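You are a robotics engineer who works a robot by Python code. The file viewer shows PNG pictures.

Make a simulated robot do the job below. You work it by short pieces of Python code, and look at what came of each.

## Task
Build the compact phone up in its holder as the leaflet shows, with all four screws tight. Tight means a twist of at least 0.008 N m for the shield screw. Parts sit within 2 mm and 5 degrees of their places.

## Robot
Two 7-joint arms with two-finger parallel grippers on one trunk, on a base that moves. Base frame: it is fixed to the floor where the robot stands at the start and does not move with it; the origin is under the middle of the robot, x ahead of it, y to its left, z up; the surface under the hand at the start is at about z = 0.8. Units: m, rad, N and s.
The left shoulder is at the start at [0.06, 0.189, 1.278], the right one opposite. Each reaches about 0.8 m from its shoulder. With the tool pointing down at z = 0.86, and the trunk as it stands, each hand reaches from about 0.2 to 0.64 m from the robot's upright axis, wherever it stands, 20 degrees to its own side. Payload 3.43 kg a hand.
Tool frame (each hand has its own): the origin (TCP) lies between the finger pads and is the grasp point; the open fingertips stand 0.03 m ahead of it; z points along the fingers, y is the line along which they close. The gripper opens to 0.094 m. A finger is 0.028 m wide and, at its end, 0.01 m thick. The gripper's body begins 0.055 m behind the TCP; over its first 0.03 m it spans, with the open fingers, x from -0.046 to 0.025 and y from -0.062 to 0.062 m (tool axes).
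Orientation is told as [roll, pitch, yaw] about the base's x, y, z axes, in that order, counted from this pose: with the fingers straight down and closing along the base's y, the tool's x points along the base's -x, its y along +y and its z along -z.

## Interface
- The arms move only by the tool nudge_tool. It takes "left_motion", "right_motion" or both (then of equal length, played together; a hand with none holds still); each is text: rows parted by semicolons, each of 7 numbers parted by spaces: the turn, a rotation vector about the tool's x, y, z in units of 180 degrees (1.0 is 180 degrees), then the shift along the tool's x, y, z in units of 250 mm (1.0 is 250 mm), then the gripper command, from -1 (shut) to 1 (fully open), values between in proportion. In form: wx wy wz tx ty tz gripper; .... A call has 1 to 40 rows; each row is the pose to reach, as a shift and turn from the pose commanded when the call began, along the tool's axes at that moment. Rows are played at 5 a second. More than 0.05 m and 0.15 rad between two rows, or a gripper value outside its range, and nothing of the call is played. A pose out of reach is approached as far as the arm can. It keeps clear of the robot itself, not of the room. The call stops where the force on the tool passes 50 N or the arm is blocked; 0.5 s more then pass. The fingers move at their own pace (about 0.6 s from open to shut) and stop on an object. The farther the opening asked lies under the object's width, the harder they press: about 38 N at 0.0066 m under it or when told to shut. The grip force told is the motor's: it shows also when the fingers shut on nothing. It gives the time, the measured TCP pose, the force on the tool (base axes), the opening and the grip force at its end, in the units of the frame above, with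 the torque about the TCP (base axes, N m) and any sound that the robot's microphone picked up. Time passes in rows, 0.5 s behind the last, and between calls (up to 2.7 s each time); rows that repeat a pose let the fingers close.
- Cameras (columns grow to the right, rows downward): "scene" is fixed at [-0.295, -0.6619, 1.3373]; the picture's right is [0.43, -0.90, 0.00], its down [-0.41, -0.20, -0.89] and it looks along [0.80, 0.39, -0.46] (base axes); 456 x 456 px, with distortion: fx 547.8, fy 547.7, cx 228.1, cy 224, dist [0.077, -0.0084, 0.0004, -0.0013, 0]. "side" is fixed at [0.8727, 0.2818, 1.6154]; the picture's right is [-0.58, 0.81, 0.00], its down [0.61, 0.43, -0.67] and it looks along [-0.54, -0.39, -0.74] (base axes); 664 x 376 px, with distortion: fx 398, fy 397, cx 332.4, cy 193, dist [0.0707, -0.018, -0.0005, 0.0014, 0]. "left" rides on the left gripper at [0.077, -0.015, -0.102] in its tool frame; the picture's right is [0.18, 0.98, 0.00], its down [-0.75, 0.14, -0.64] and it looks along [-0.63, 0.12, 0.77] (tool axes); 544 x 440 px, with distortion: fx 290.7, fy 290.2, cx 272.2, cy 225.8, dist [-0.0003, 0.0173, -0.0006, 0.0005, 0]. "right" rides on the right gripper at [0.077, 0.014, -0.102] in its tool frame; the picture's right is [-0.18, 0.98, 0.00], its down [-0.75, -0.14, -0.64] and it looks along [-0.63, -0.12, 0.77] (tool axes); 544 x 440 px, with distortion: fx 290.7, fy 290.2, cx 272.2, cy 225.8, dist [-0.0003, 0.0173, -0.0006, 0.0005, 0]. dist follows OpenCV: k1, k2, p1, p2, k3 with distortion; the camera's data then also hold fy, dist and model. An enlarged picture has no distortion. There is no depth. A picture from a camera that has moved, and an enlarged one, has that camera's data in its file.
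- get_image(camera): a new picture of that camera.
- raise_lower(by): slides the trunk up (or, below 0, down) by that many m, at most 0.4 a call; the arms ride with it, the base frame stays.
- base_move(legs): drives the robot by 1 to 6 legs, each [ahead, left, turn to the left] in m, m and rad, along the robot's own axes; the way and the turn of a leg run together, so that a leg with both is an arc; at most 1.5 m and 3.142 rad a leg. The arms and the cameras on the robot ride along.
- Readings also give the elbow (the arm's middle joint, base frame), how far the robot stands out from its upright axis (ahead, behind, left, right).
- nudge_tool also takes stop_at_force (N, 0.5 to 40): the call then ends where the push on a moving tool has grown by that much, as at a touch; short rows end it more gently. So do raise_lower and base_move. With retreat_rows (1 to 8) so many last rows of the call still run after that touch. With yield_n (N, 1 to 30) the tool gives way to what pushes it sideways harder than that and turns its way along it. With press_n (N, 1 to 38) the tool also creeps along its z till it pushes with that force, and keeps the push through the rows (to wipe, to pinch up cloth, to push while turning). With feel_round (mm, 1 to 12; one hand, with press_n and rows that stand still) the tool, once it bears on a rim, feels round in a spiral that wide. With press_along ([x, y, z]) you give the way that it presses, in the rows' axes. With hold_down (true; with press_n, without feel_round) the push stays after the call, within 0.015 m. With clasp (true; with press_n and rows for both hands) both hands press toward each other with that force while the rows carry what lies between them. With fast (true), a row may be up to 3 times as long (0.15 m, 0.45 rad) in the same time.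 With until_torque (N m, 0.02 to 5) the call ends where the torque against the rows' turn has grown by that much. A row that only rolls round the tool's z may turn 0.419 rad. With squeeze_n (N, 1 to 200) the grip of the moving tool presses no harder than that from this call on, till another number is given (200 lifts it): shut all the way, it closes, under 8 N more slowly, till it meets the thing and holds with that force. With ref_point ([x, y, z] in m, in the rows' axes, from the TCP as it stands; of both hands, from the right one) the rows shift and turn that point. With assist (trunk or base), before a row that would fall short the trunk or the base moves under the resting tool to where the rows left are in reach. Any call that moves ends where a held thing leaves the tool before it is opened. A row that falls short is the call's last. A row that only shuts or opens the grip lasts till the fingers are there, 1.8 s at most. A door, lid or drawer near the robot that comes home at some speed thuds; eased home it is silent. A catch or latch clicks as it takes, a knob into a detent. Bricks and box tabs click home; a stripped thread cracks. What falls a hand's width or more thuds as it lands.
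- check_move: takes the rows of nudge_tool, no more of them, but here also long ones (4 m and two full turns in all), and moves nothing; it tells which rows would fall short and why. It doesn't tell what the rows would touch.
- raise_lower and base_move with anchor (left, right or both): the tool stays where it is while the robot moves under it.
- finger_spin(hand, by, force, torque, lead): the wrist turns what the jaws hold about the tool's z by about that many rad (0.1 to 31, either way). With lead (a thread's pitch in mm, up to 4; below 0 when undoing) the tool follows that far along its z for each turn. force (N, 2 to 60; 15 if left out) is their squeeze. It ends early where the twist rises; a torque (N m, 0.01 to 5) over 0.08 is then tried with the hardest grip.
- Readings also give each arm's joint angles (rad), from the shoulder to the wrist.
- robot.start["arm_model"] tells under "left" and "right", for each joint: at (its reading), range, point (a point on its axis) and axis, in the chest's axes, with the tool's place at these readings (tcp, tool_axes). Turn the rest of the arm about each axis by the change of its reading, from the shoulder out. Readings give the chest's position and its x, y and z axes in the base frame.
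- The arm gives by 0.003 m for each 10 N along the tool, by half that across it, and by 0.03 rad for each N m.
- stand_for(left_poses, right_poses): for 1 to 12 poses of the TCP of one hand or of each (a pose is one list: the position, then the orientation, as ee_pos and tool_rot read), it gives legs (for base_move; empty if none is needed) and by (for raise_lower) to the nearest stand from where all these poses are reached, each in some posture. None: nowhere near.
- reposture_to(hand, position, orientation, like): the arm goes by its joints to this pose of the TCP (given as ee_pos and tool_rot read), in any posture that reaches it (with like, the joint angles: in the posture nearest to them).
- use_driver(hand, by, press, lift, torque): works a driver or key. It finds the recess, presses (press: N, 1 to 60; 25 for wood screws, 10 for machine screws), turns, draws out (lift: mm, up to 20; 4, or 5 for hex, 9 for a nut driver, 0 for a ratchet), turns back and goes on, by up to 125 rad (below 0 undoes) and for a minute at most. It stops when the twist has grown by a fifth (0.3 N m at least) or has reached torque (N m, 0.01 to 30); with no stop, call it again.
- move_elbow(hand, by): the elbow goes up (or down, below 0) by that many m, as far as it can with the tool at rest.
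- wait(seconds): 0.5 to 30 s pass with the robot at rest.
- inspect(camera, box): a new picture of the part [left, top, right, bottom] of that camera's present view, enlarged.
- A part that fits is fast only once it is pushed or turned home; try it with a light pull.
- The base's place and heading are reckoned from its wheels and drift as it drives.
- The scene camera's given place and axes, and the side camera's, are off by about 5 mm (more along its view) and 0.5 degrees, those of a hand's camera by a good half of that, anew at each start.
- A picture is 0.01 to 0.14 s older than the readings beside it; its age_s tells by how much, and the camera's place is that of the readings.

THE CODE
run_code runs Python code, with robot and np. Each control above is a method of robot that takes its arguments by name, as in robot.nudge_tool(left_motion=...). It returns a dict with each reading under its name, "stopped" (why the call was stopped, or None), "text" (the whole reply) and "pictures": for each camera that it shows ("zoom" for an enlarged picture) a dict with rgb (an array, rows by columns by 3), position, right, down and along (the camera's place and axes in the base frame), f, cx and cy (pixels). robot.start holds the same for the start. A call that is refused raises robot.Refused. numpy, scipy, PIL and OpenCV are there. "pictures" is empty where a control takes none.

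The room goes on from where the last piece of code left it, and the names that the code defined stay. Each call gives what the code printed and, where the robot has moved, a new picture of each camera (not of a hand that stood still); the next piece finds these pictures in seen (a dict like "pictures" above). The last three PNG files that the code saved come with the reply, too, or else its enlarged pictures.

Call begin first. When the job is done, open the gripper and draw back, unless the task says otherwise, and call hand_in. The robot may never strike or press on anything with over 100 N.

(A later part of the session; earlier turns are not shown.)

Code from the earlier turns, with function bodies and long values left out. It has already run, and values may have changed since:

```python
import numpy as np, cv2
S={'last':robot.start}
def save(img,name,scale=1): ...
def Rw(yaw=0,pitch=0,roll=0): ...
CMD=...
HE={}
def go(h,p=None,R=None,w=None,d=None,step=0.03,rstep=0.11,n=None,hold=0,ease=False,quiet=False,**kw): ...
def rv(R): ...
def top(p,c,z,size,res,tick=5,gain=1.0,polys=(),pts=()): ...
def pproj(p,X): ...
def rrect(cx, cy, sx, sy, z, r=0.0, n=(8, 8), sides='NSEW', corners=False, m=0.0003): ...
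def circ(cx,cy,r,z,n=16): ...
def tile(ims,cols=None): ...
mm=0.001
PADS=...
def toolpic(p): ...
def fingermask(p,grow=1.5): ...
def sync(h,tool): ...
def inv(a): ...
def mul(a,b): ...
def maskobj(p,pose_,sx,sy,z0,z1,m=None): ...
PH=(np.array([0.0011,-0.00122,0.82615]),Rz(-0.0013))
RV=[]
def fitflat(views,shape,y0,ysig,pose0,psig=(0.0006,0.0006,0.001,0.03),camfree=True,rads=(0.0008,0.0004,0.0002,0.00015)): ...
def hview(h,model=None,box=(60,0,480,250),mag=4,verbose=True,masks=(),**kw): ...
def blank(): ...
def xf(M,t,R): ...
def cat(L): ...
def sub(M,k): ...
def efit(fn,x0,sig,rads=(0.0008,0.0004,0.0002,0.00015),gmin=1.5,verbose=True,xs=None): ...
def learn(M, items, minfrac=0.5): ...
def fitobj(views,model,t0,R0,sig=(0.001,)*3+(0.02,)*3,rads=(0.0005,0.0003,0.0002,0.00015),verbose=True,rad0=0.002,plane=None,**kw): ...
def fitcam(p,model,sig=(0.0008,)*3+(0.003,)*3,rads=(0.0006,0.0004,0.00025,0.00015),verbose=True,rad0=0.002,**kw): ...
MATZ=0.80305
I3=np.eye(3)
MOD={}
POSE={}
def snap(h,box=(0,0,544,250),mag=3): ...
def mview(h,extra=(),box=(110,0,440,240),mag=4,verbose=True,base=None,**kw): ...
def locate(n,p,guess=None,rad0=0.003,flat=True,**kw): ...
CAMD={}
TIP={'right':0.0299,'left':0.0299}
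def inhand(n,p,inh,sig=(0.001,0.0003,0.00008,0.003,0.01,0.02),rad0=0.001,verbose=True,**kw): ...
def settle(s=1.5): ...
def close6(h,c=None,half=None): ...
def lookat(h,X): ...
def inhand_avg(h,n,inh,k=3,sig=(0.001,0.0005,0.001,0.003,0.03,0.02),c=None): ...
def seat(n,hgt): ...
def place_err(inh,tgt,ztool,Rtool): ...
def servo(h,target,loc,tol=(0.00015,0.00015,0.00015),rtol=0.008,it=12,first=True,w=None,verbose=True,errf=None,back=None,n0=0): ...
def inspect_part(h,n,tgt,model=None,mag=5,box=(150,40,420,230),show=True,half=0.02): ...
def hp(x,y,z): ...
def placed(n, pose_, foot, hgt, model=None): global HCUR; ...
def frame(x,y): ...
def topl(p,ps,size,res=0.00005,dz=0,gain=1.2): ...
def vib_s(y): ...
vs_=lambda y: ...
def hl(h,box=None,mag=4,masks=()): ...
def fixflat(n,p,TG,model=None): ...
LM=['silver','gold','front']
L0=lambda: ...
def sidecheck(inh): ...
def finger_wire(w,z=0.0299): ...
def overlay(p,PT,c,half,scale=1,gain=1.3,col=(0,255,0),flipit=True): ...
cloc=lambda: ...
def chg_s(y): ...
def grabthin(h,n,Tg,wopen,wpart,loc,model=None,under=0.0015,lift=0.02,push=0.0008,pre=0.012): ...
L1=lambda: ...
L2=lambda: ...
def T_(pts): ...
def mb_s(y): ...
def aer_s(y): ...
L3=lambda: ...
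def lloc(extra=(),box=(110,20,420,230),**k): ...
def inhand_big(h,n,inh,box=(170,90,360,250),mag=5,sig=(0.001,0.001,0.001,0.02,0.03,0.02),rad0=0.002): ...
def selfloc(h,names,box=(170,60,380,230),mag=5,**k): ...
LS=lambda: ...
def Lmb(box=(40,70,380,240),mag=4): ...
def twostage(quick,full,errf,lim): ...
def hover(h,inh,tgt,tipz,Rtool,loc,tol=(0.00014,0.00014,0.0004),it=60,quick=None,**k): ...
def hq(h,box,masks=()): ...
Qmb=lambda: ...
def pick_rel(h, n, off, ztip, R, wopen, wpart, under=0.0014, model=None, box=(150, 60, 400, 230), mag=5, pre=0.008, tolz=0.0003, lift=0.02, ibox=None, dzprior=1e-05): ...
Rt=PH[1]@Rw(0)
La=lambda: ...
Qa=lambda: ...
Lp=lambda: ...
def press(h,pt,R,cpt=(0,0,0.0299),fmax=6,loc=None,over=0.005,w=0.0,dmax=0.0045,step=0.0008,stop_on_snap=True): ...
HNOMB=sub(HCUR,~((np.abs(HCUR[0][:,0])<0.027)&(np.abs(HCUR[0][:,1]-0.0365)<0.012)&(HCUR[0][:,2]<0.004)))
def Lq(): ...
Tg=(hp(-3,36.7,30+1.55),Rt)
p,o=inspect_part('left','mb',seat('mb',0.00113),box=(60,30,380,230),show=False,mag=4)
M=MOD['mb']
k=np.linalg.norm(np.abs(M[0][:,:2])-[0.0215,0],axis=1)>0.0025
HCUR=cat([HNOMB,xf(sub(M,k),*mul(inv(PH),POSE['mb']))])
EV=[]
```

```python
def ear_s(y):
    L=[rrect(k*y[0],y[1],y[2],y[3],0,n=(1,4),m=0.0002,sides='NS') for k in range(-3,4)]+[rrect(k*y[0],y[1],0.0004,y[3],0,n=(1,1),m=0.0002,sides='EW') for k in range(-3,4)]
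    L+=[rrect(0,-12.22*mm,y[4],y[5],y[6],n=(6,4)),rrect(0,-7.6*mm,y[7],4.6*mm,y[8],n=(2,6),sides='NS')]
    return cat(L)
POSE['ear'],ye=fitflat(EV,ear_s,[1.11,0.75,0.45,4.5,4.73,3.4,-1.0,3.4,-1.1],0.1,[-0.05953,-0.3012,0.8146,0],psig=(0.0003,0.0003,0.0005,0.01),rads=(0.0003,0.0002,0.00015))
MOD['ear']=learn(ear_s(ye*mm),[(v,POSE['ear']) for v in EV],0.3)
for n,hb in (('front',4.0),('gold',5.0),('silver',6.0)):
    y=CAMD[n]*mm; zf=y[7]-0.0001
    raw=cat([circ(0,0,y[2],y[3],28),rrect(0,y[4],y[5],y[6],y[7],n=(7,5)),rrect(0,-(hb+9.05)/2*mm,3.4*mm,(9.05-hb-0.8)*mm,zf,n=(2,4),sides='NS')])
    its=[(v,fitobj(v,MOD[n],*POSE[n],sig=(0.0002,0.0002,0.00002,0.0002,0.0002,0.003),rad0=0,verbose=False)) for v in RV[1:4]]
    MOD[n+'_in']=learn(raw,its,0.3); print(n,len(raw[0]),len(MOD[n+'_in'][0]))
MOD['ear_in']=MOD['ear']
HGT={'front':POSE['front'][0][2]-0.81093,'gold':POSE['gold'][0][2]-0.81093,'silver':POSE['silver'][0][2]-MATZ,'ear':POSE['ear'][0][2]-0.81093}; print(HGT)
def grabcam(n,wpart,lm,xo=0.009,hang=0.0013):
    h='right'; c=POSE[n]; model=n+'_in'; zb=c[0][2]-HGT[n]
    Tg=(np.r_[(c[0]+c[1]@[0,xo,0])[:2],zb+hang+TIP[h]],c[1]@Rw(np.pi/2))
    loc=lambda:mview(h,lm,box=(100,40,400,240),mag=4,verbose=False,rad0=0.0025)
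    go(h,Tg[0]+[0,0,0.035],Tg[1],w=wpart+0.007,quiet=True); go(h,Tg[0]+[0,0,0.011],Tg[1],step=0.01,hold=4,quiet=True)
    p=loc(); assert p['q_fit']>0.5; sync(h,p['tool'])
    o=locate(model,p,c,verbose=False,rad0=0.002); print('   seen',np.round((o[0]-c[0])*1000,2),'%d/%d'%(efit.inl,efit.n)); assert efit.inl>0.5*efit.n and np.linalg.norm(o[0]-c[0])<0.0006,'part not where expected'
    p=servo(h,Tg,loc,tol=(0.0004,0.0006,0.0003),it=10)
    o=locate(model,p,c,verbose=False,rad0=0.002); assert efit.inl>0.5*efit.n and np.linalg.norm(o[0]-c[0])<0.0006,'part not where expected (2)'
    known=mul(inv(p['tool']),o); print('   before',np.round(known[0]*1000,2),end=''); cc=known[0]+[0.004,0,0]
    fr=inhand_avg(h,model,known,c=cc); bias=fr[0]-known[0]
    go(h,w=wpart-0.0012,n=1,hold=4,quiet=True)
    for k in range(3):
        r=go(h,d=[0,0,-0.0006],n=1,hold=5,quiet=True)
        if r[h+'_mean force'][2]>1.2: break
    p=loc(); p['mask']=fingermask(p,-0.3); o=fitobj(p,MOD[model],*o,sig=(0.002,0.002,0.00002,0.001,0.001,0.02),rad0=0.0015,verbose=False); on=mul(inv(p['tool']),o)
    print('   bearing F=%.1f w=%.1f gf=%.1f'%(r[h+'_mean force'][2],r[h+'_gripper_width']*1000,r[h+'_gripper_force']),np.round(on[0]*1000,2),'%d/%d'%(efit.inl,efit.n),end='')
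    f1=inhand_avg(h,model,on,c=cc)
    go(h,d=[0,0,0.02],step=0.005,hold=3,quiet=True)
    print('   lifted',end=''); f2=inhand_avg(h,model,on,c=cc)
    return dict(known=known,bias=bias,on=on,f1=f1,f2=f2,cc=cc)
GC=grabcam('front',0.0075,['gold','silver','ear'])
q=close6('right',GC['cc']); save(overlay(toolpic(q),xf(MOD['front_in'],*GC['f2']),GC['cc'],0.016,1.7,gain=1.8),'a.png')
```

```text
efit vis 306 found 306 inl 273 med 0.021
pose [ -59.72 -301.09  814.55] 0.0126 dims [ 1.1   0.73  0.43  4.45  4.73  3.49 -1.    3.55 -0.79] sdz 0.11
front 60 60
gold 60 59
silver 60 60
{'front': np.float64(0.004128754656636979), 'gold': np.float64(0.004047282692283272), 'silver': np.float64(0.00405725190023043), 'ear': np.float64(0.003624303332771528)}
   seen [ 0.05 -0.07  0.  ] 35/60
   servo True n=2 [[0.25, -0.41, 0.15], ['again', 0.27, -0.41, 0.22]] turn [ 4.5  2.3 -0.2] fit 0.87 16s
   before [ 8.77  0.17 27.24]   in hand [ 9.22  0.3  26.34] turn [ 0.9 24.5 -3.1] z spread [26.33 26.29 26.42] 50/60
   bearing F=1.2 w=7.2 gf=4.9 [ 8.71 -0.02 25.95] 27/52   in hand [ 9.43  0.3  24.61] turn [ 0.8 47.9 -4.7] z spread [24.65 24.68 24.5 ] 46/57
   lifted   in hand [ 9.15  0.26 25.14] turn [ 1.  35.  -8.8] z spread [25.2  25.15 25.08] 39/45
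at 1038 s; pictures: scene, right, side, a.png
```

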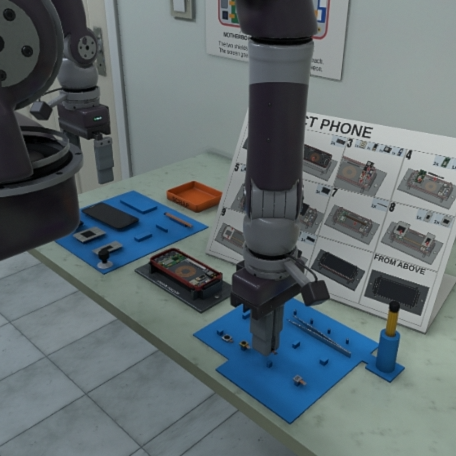

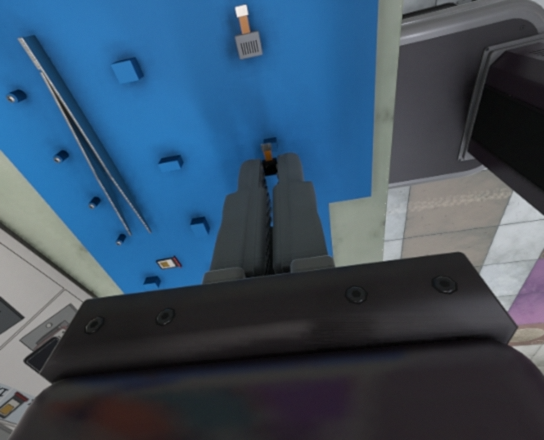

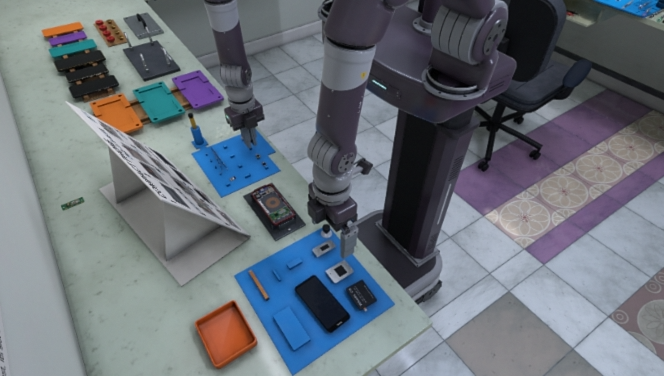

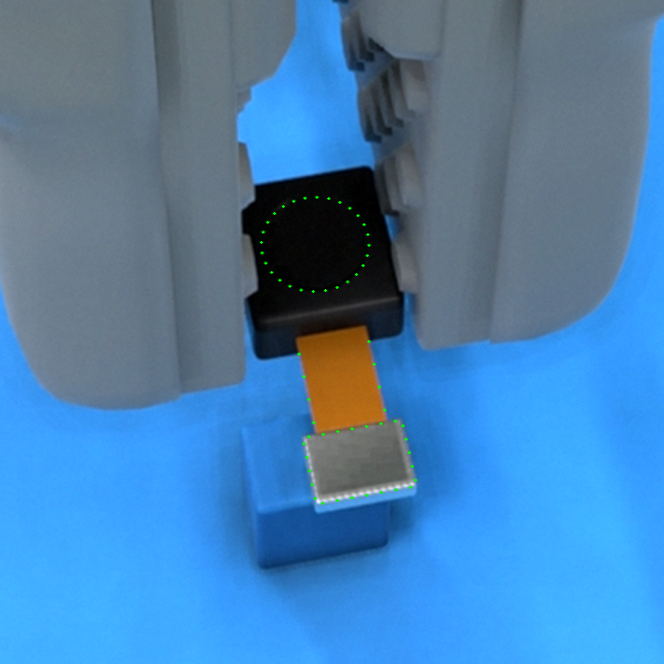

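```python
def around(h,X,wpx=170,hpx=140,mag=6):
    t,R=CMD[h]; pc,Mc=HE[h]; d=(R.T@(np.array(X)-t)-pc)@Mc; u=272.2+290.7*d[0]/d[2]; v=225.8+290.2*d[1]/d[2]
    return (max(0,u-wpx/2),max(0,v-hpx/2),min(544,u+wpx/2),min(440,v+hpx/2))
def maskother(p,h2,tool,w):
    W=w/2
    for s in (-1,1):
        b=np.array([(x,s*y,z) for x in (-0.0148,0.0148) for y,z in ((W-0.0005,0.031),(W+0.012,0.031),(W+0.017,0.01),(W-0.0005,-0.06),(W+0.03,-0.06),(W+0.026,0.003))])@tool[1].T+tool[0]
        cv2.fillConvexPoly(p['mask'],cv2.convexHull(np.clip(pproj(p,b)[0],-2e4,2e4).astype(np.int32)),0)
def stereo(model,inh,tilt=0.01):
    go('right',hp(10,22,30+30),PH[1]@Rw(0),quiet=True)
    go('left',[-0.035,0.168,0.965],Rw(-np.pi/2),quiet=True,hold=2)
    go('right',hp(10,22,30+11),hold=5,quiet=True); settle(1.5)
    pr=hview('right',HCUR,box=(110,70,380,215),mag=6,verbose=False,masks=[(mul(CMD['right'],inh),0.013,0.028,-0.005,0.0)],rad0=0.003)
    X=mul(pr['tool'],inh)[0]
    pl=snap('left',around('left',X+[0,0.01,0],160,130),6); pl['mask']=fingermask(pl); maskother(pl,'right',pr['tool'],pr['w']); m0=pl['mask'].copy()
    maskobj(pl,mul(pr['tool'],inh),0.013,0.028,-0.005,0.0); pl=fitcam(pl,xf(HCUR,*PH),verbose=False,rad0=0.004); pl['mask']=m0; pr['mask']=fingermask(pr,-0.3)
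    o=fitobj([pr,pl],MOD[model],*mul(pr['tool'],inh),sig=(0.001,0.001,0.001,tilt,0.004,0.01),rads=(0.0008,0.0005,0.0003,0.0002,0.00015),rad0=0.001,verbose=False)
    i=mul(inv(pr['tool']),o); print('   stereo in hand',np.round(i[0]*1000,2),'turn',np.round(rv(i[1]@inh[1].T)*1000,1),'%d/%d'%(efit.inl,efit.n),'cams %.2f %.2f'%(pr['q_fit'],pl['q_fit']))
    im=tile([overlay(pr,xf(MOD[model],*o),o[0]+[-0.004,0,0],0.014,1.5,gain=1.7),overlay(pl,xf(MOD[model],*o),o[0]+[-0.004,0,0],0.014,2.6,gain=1.7)])
    sync('right',pr['tool']); sync('left',pl['tool'])
    return i,im
Rin=Rw(np.pi/2).T
go('right',d=[0,0,0.03],quiet=True); go('right',[-0.01,-0.08,0.90],Rw(0.5),quiet=True)
INH,im=stereo('front_in',(GC['on'][0]*[1,0,1]+[0,0.0002,0],Rin)); save(im,'a.png')
```

```text
stereo in hand [ 8.72  0.12 25.71] turn [13.3 -1.1  6.5] 56/85 cams 0.83 0.55
at 1051 s; pictures: scene, right, left, side, a.png
```

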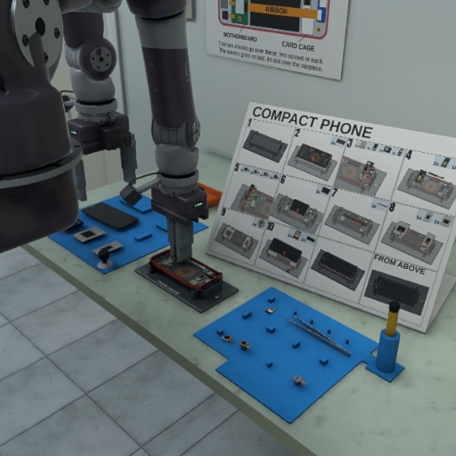

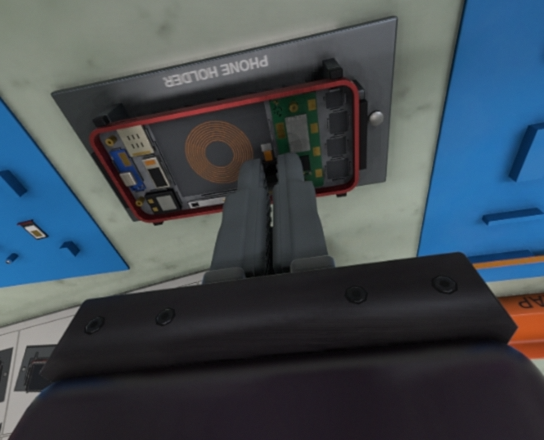

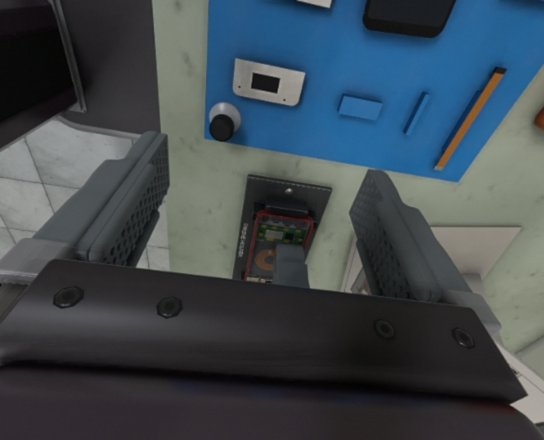

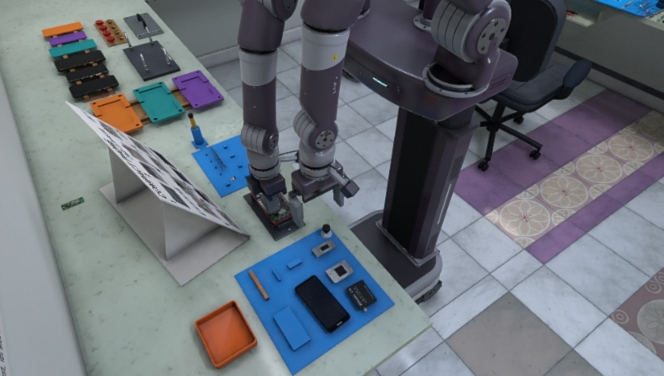

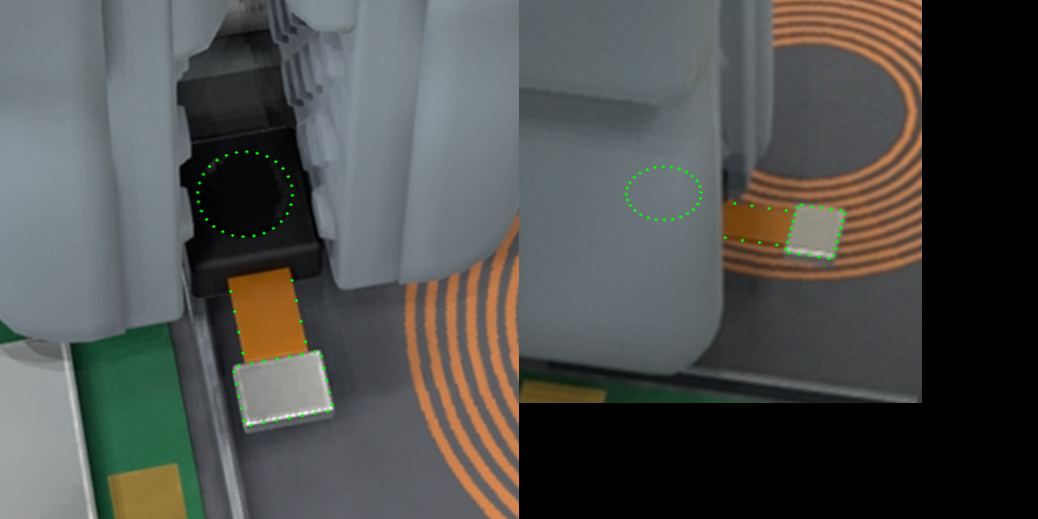

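```python
def recheck(model,inh,cc):
    q=close6('right',cc); return inhand(model,q,inh,sig=(0.0005,0.0003,0.00002,0.001,0.001,0.005),verbose=False,rad0=0.0007)
def dropcam(n,INH,wpart,tipz=0.0068):
    model=n+'_in'; cc=INH[0]+[0.004,0,0]; ref=recheck(model,INH,cc)
    go('left',[-0.03,0.26,0.97],quiet=True)
    Rt=PH[1]@Rw(np.pi/2); TG=seat(n,HGT[n])
    go('right',d=[0,0,0.012],quiet=True)
    go('right',TG[0]-Rt@INH[0]+[0,0,0.022],Rt,quiet=True)
    mk=lambda:[(mul(CMD['right'],INH),0.013,0.028,-0.005,0.0)]
    L=lambda:hl('right',box=(170,50,390,200),mag=4.5,masks=mk())
    Q=lambda:hq('right',(190,55,370,200),mk())
    p=hover('right',INH,TG,0.010,Rt,L,tol=(0.0006,)*3,it=3)
    now=recheck(model,INH,cc); d=now[0]-ref[0]; print('   slip',np.round(d*1000,2)); assert np.abs(d).max()<0.00012
    p=hover('right',INH,TG,tipz,Rt,L,tol=(0.00015,0.00013,0.0004),quick=Q,n0=1)
    now=recheck(model,INH,cc); d=now[0]-ref[0]; print('   slip',np.round(d*1000,2))
    if p['ok'] and np.abs(d).max()<0.00012:
        go('right',w=wpart+0.004,n=1,hold=1); sync('right',p['tool'])
        go('right',d=[0,0,0.008],quiet=True)
        go('right',d=[0,0.012,0.012],step=0.006,hold=3,quiet=True,w=0.06)
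        p=hview('right',HCUR,box=(150,20,400,200),mag=6,verbose=False,masks=[(TG,0.013,0.028,-0.005,0.0)]); sync('right',p['tool']); p['mask']=fingermask(p)
        o=fitobj(p,MOD[n],*TG,sig=(0.001,0.001,0.0005,0.03,0.03,0.05),rad0=0.0015,verbose=False); rel=mul(inv(TG),o)
        print(n,'off seat',np.round(rel[0]*1000,2),'turn',np.round(rv(rel[1])*1000,1),'fit %d/%d'%(efit.inl,efit.n),'cam %.2f'%p['q_fit'])
        save(overlay(p,xf(MOD[n],*TG),TG[0]+[0,-0.004,0],0.016,2,gain=1.7),'a.png')
    else: blank()
    return p,TG
INH=(np.array([0.00872,0.00017,0.02578]),Rin)
p,TG=dropcam('front',INH,0.0075)
```

```text
servo True n=3 [[0.19, 1.32, 0.27], ['again', -0.06, -0.39, 0.37]] turn [0.1 4.9 0. ] fit 0.85 25s
   slip [-0.01 -0.01 -0.  ]
   servo True n=7 [[0.14, -0.22, -0.28], ['again', -0.06, 0.06, 0.18]] turn [4.  0.8 0. ] fit 0.86 46s
   slip [-0.01 -0.03 -0.  ]
R t=1074 cmd [-18.85  63.46 862.85] [0.    0.    1.569] rd-cmd [-1.5 -0.   0.6] F [-0.1 -0.2 -0.2] w=11.1 gf=0.0  
front off seat [-0.1  -0.13  0.22] turn [-9.  -6.5 -2.7] fit 62/68 cam 0.78
at 1076 s; pictures: scene, right, left, side, a.png
```

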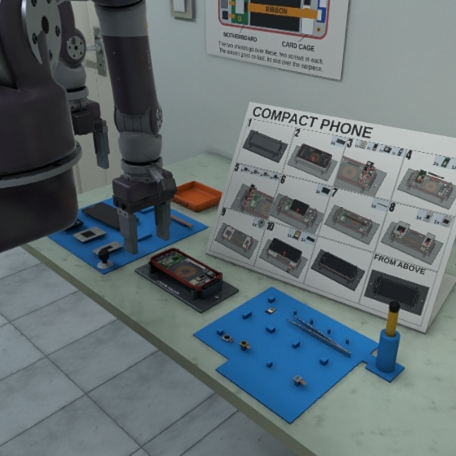

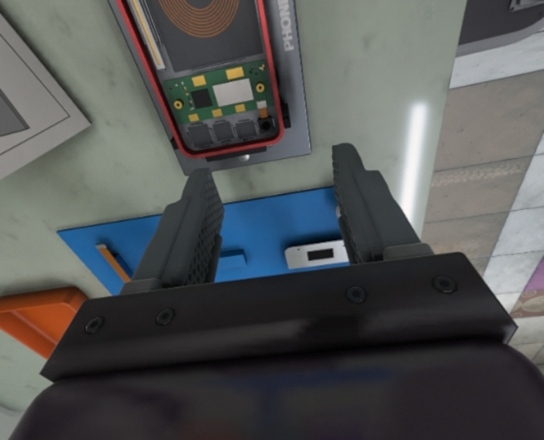

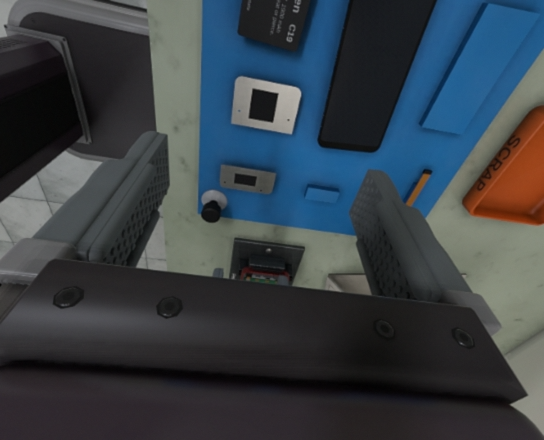

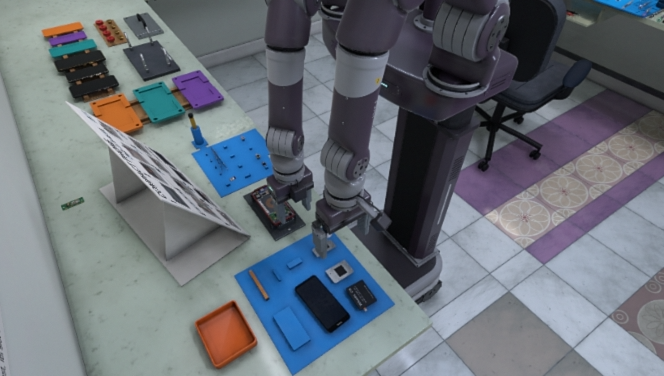

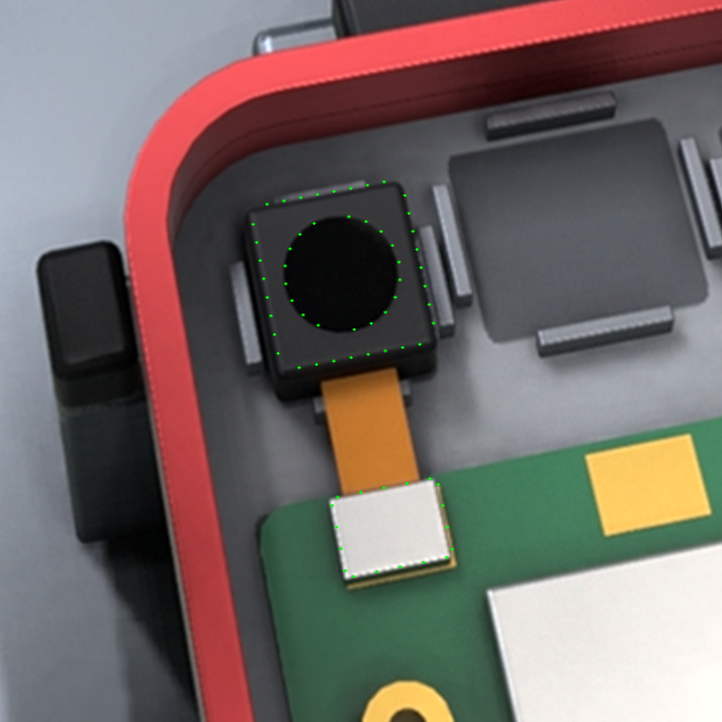

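```python
import inspect as _I
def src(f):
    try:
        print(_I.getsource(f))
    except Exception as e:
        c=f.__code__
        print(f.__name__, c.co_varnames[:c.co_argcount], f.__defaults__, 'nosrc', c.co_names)
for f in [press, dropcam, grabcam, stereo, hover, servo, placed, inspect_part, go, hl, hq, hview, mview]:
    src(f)
print(LM, CMD)
```

```text
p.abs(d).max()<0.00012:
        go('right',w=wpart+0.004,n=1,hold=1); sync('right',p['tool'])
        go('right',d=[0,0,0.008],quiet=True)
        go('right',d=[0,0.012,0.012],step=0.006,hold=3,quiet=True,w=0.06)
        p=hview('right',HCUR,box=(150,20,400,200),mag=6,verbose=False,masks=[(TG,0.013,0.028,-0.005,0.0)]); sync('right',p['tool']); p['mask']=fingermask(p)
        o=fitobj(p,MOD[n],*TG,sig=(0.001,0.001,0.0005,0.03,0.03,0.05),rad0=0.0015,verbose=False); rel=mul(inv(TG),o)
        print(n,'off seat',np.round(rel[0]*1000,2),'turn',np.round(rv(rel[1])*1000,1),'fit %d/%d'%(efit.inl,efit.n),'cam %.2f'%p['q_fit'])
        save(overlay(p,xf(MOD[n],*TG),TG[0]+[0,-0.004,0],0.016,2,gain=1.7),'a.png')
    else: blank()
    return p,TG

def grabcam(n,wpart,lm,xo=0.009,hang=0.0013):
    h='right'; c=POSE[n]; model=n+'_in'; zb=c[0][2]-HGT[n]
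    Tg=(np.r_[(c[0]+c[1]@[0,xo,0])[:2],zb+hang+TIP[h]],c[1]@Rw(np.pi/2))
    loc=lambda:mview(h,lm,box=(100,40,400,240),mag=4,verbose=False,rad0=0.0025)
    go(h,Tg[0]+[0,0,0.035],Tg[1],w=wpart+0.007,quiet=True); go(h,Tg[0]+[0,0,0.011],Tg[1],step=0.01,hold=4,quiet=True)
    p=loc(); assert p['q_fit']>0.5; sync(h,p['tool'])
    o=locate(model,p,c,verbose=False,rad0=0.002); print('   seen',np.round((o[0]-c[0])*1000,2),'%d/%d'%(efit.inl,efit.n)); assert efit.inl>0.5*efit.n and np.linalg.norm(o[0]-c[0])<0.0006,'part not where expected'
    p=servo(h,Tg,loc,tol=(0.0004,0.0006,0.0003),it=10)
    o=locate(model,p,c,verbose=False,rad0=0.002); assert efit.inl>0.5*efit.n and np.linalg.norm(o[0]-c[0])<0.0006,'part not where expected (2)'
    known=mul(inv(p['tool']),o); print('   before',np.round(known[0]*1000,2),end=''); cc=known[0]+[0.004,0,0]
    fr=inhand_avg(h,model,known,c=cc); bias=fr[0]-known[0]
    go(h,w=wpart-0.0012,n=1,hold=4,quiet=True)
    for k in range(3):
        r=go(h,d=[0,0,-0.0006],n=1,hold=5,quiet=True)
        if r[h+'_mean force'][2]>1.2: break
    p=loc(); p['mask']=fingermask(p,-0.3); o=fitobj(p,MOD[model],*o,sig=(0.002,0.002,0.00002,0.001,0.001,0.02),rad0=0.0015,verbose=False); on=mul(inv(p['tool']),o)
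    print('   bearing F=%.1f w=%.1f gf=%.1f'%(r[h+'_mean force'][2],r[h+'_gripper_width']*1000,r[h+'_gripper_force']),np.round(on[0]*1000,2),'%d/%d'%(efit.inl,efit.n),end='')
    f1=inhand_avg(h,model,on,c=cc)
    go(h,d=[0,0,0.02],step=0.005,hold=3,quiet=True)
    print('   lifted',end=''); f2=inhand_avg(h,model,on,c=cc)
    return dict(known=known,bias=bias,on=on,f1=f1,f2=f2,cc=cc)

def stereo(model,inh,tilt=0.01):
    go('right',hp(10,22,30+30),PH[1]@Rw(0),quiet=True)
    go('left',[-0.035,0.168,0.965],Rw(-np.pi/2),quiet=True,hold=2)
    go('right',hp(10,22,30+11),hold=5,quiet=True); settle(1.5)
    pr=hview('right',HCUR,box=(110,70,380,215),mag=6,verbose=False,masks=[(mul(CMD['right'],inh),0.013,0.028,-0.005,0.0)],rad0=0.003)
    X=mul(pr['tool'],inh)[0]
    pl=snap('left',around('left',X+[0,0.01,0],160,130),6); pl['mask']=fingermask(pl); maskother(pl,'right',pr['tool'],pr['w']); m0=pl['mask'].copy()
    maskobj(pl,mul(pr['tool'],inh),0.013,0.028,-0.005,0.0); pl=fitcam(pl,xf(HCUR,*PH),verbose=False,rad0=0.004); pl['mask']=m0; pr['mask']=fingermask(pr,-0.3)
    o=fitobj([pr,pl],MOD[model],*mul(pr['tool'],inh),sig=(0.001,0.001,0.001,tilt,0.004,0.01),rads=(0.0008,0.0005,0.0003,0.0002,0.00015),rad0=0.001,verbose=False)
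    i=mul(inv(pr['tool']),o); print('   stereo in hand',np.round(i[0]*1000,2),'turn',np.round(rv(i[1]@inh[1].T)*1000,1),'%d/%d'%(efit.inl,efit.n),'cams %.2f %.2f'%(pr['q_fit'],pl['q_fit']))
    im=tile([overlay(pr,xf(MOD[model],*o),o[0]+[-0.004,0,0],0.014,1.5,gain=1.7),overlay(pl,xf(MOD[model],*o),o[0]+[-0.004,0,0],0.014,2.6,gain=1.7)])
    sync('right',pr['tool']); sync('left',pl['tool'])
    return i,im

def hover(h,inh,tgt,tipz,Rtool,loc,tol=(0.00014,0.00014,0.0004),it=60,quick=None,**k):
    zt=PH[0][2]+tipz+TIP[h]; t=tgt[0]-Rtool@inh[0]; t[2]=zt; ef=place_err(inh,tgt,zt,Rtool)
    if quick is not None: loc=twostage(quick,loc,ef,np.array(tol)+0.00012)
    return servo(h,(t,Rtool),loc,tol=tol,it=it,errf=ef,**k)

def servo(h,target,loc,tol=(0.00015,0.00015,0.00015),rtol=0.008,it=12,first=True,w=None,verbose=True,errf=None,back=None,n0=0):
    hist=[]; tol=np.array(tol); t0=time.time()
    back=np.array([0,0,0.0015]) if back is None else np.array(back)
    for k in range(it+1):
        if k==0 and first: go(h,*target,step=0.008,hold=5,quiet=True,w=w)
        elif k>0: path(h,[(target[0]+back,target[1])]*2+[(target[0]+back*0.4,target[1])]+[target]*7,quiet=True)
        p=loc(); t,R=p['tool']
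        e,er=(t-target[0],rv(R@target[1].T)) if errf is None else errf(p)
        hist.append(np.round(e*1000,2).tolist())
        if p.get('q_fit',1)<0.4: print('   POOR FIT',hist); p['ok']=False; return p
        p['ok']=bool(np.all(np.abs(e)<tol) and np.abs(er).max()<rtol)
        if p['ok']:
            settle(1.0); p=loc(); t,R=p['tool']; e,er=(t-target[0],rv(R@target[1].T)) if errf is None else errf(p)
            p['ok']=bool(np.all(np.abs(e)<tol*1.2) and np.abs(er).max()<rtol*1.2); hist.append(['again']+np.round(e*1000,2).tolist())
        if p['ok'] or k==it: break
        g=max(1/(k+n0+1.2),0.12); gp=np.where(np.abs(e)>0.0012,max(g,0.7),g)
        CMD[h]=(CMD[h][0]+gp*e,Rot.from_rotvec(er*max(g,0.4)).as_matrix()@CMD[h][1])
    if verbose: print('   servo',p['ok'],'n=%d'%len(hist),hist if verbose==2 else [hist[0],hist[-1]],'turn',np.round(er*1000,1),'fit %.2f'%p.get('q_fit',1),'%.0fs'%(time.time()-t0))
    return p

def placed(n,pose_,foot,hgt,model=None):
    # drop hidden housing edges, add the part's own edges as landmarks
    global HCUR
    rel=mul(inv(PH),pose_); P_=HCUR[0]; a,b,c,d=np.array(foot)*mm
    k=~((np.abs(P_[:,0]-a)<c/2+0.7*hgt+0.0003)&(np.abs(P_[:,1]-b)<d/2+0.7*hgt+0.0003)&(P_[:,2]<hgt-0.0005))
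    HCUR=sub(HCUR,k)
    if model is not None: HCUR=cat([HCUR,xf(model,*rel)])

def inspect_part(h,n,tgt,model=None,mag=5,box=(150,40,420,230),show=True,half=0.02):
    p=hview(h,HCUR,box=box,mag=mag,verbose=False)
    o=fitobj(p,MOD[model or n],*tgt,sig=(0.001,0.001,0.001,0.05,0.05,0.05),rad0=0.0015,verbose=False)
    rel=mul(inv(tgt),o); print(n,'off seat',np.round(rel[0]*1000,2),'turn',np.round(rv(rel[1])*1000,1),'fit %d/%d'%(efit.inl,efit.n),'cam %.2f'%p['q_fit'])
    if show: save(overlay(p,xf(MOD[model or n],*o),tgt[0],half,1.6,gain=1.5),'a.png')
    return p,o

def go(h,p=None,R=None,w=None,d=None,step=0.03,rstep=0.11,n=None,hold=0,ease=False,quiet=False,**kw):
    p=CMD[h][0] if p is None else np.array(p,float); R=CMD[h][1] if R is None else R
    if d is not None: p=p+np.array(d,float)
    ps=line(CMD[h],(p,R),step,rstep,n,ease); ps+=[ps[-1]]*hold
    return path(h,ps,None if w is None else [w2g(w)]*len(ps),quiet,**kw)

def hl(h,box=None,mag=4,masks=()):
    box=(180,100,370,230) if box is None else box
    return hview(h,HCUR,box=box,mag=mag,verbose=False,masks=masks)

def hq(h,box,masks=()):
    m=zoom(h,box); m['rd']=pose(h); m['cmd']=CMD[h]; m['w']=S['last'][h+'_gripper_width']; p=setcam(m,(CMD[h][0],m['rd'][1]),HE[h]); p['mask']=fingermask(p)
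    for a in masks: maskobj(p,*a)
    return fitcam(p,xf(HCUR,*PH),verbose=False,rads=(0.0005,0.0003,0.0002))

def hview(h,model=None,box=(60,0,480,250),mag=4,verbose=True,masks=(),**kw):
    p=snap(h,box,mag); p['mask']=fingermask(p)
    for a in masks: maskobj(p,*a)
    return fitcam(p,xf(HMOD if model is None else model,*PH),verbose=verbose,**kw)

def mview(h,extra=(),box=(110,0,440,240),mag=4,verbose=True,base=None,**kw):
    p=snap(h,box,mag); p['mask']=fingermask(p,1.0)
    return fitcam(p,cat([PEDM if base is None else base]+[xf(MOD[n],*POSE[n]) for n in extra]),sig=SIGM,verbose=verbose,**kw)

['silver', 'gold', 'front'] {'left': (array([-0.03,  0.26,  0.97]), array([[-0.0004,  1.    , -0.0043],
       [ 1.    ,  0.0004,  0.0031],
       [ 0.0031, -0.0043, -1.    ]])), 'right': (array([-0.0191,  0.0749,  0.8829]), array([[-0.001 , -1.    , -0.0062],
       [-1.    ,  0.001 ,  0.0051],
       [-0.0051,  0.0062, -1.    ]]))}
at 1076 s; pictures: none, as the robot has not moved
```

```python
TGf=seat('front',HGT['front'])
placed('front',TGf,PADS['front'],HGT['front']*mm if HGT['front']>0.1 else HGT['front'],MOD['front'])
print(HGT, len(HCUR[0]))
Rp=PH[1]@Rw(np.pi/2,0.14)
print(np.round(Rp@np.array([-0.0135,0,0.0299])*1000,1), np.round(Rp@np.array([0.0135,0,0.0299])*1000,1))
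LP=lambda:hl('right',box=(150,40,400,200),mag=4)
hd,p=press('right',(-16.5,56.5,4.13),Rp,cpt=(-0.0135,0,0.0299),loc=LP)
save(overlay(p,None,TGf[0]+[0,-0.004,0],0.025,1.5,gain=1.7),'a.png')
```

```text
{'front': np.float64(0.004128754656636979), 'gold': np.float64(0.004047282692283272), 'silver': np.float64(0.00405725190023043), 'ear': np.float64(0.003624303332771528)} 1497
[  0.    9.2 -31.5] [ -0.  -17.5 -27.7]
R t=1085 cmd [-15.34  46.11 861.17] [0.    0.14  1.569] rd-cmd [-1.6 -0.2  0.9] F [-0.1 -0.2  0.7] w=0.3 gf=22.9  | heard: snap
   pressed [-0.2, 0.1, 0.7, 2.4] contact at [-17.07  56.43   3.76] fit 0.90 heard ['heard: snap']
at 1087 s; pictures: scene, right, side, a.png
```

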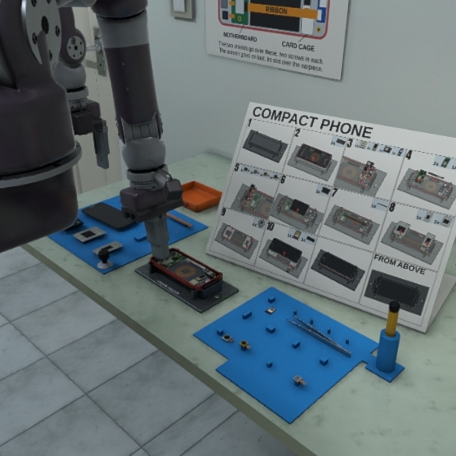

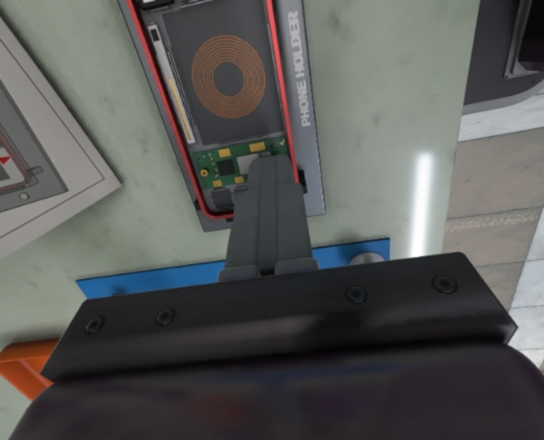

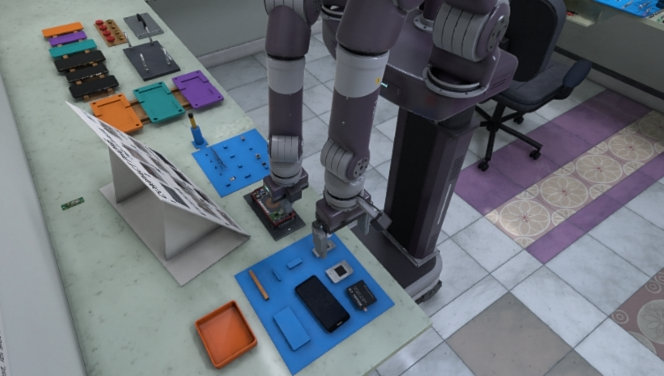

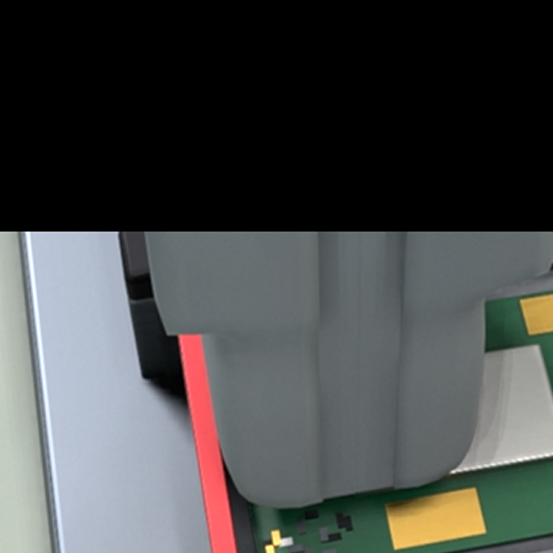

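```python
print(list(MOD.keys())); print({k:(np.round(v[0]*1000,2),np.round(rv(v[1]),4)) for k,v in POSE.items()}); print(Rin, INH)
for n in ['ear','gold','silver']:
    M=MOD[n]; print(n,len(M[0]),np.round(M[0].min(0)*1000,2),np.round(M[0].max(0)*1000,2), len(MOD.get(n+'_in',[[]])[0]))
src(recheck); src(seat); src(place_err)
go('right',d=[0,0,0.03],quiet=True)
go('right',[-0.0597,-0.285,0.814+0.03+0.05],Rw(np.pi/2),w=0.06,hold=3)
p=mview('right',['silver','gold'],box=(100,0,440,240),mag=4)
save(tile([overlay(p,xf(MOD['ear'],*POSE['ear']),POSE['ear'][0]+[0,-0.004,0],0.016,3,gain=1.5),overlay(p,None,POSE['ear'][0]+[0,-0.004,0],0.016,3,gain=1.5)]),'a.png')
```

```text
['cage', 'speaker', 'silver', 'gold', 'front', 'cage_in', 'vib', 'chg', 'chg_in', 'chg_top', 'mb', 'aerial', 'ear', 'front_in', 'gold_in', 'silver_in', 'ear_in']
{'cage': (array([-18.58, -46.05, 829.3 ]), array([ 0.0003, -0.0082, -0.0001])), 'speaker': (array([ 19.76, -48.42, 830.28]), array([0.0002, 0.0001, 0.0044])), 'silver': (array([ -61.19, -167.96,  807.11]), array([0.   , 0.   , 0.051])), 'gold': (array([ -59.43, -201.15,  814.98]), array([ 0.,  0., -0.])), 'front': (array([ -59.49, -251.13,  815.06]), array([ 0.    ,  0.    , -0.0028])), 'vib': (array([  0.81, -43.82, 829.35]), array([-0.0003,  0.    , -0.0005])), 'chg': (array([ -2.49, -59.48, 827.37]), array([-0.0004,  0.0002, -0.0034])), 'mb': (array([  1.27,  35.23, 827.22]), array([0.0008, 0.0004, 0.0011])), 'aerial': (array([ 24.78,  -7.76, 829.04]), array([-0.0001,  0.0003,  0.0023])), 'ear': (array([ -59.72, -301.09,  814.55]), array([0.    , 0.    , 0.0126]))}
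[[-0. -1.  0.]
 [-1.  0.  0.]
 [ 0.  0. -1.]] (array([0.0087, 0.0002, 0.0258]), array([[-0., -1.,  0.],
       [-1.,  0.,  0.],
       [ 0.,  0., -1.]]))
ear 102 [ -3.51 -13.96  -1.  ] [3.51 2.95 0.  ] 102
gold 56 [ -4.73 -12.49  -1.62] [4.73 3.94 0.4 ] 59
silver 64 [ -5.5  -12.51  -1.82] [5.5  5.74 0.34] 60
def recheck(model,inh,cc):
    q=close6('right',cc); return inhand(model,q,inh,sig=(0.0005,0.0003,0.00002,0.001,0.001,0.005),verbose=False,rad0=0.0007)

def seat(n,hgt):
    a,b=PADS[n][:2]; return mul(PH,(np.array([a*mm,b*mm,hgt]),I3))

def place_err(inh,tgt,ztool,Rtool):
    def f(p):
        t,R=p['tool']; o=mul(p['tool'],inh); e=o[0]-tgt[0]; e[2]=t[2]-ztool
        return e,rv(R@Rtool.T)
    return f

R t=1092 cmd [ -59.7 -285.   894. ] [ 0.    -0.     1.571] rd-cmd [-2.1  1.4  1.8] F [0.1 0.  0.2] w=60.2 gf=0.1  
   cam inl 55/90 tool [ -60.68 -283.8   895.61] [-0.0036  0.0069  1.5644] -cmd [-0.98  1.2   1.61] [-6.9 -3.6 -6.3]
at 1092 s; pictures: scene, right, side, a.png
```

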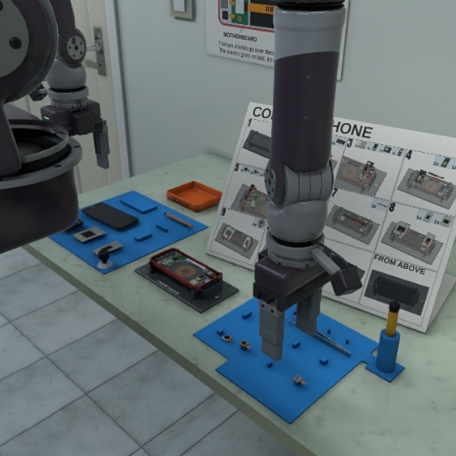

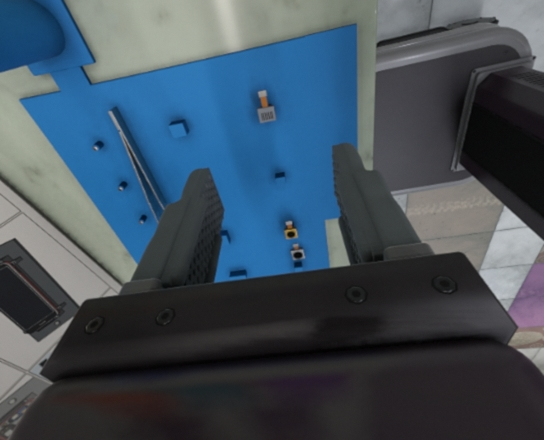

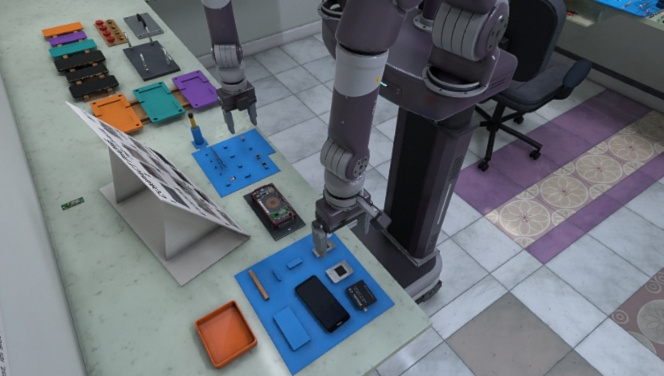

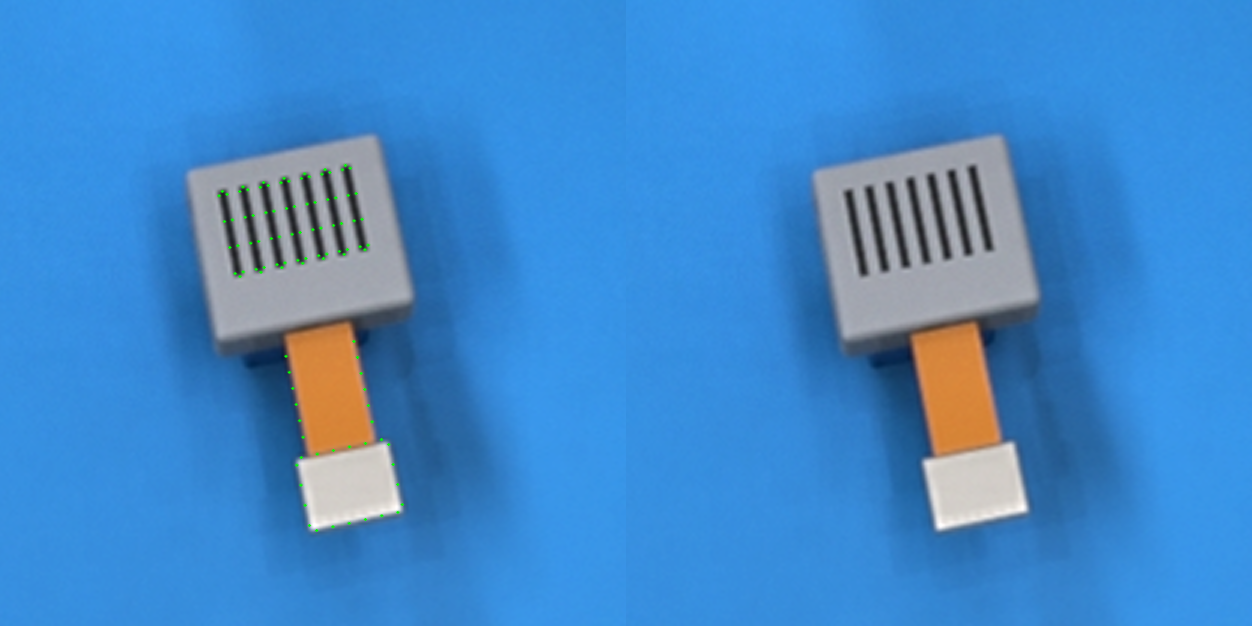

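```python
EV2=[]
for yaw,off in [(np.pi/2,[0,0.012]),(0,[0.012,0])]:
    go('right',[-0.0597+off[0],-0.301+off[1],0.8146+0.03+0.018],Rw(yaw),w=0.06,hold=5,quiet=True)
    p=mview('right',['silver','gold','ear'],box=(100,20,440,240),mag=6); sync('right',p['tool']); EV2.append(p)
body=rrect(0,0,0.0105,0.009,0,0.0005)
save(tile([overlay(p,xf(cat([MOD['ear'],body]),*POSE['ear']),POSE['ear'][0]+[0,-0.004,0],0.013,2,gain=1.5) for p in EV2]),'a.png')
save(tile([topl(p,POSE['ear'],0.016,0.000025) for p in EV2]),'b.png')
```

```text
cam inl 102/130 tool [ -60.03 -288.03  863.81] [-0.0037  0.007   1.5659] -cmd [-0.33  0.97  1.21] [-7.  -3.6 -4.9]
   cam inl 122/141 tool [ -49.5  -301.63  862.8 ] [-0.0003 -0.0008  0.003 ] -cmd [-1.8  -0.63  0.2 ] [-0.3 -0.8  3. ]
at 1097 s; pictures: scene, right, side, a.png, b.png
```

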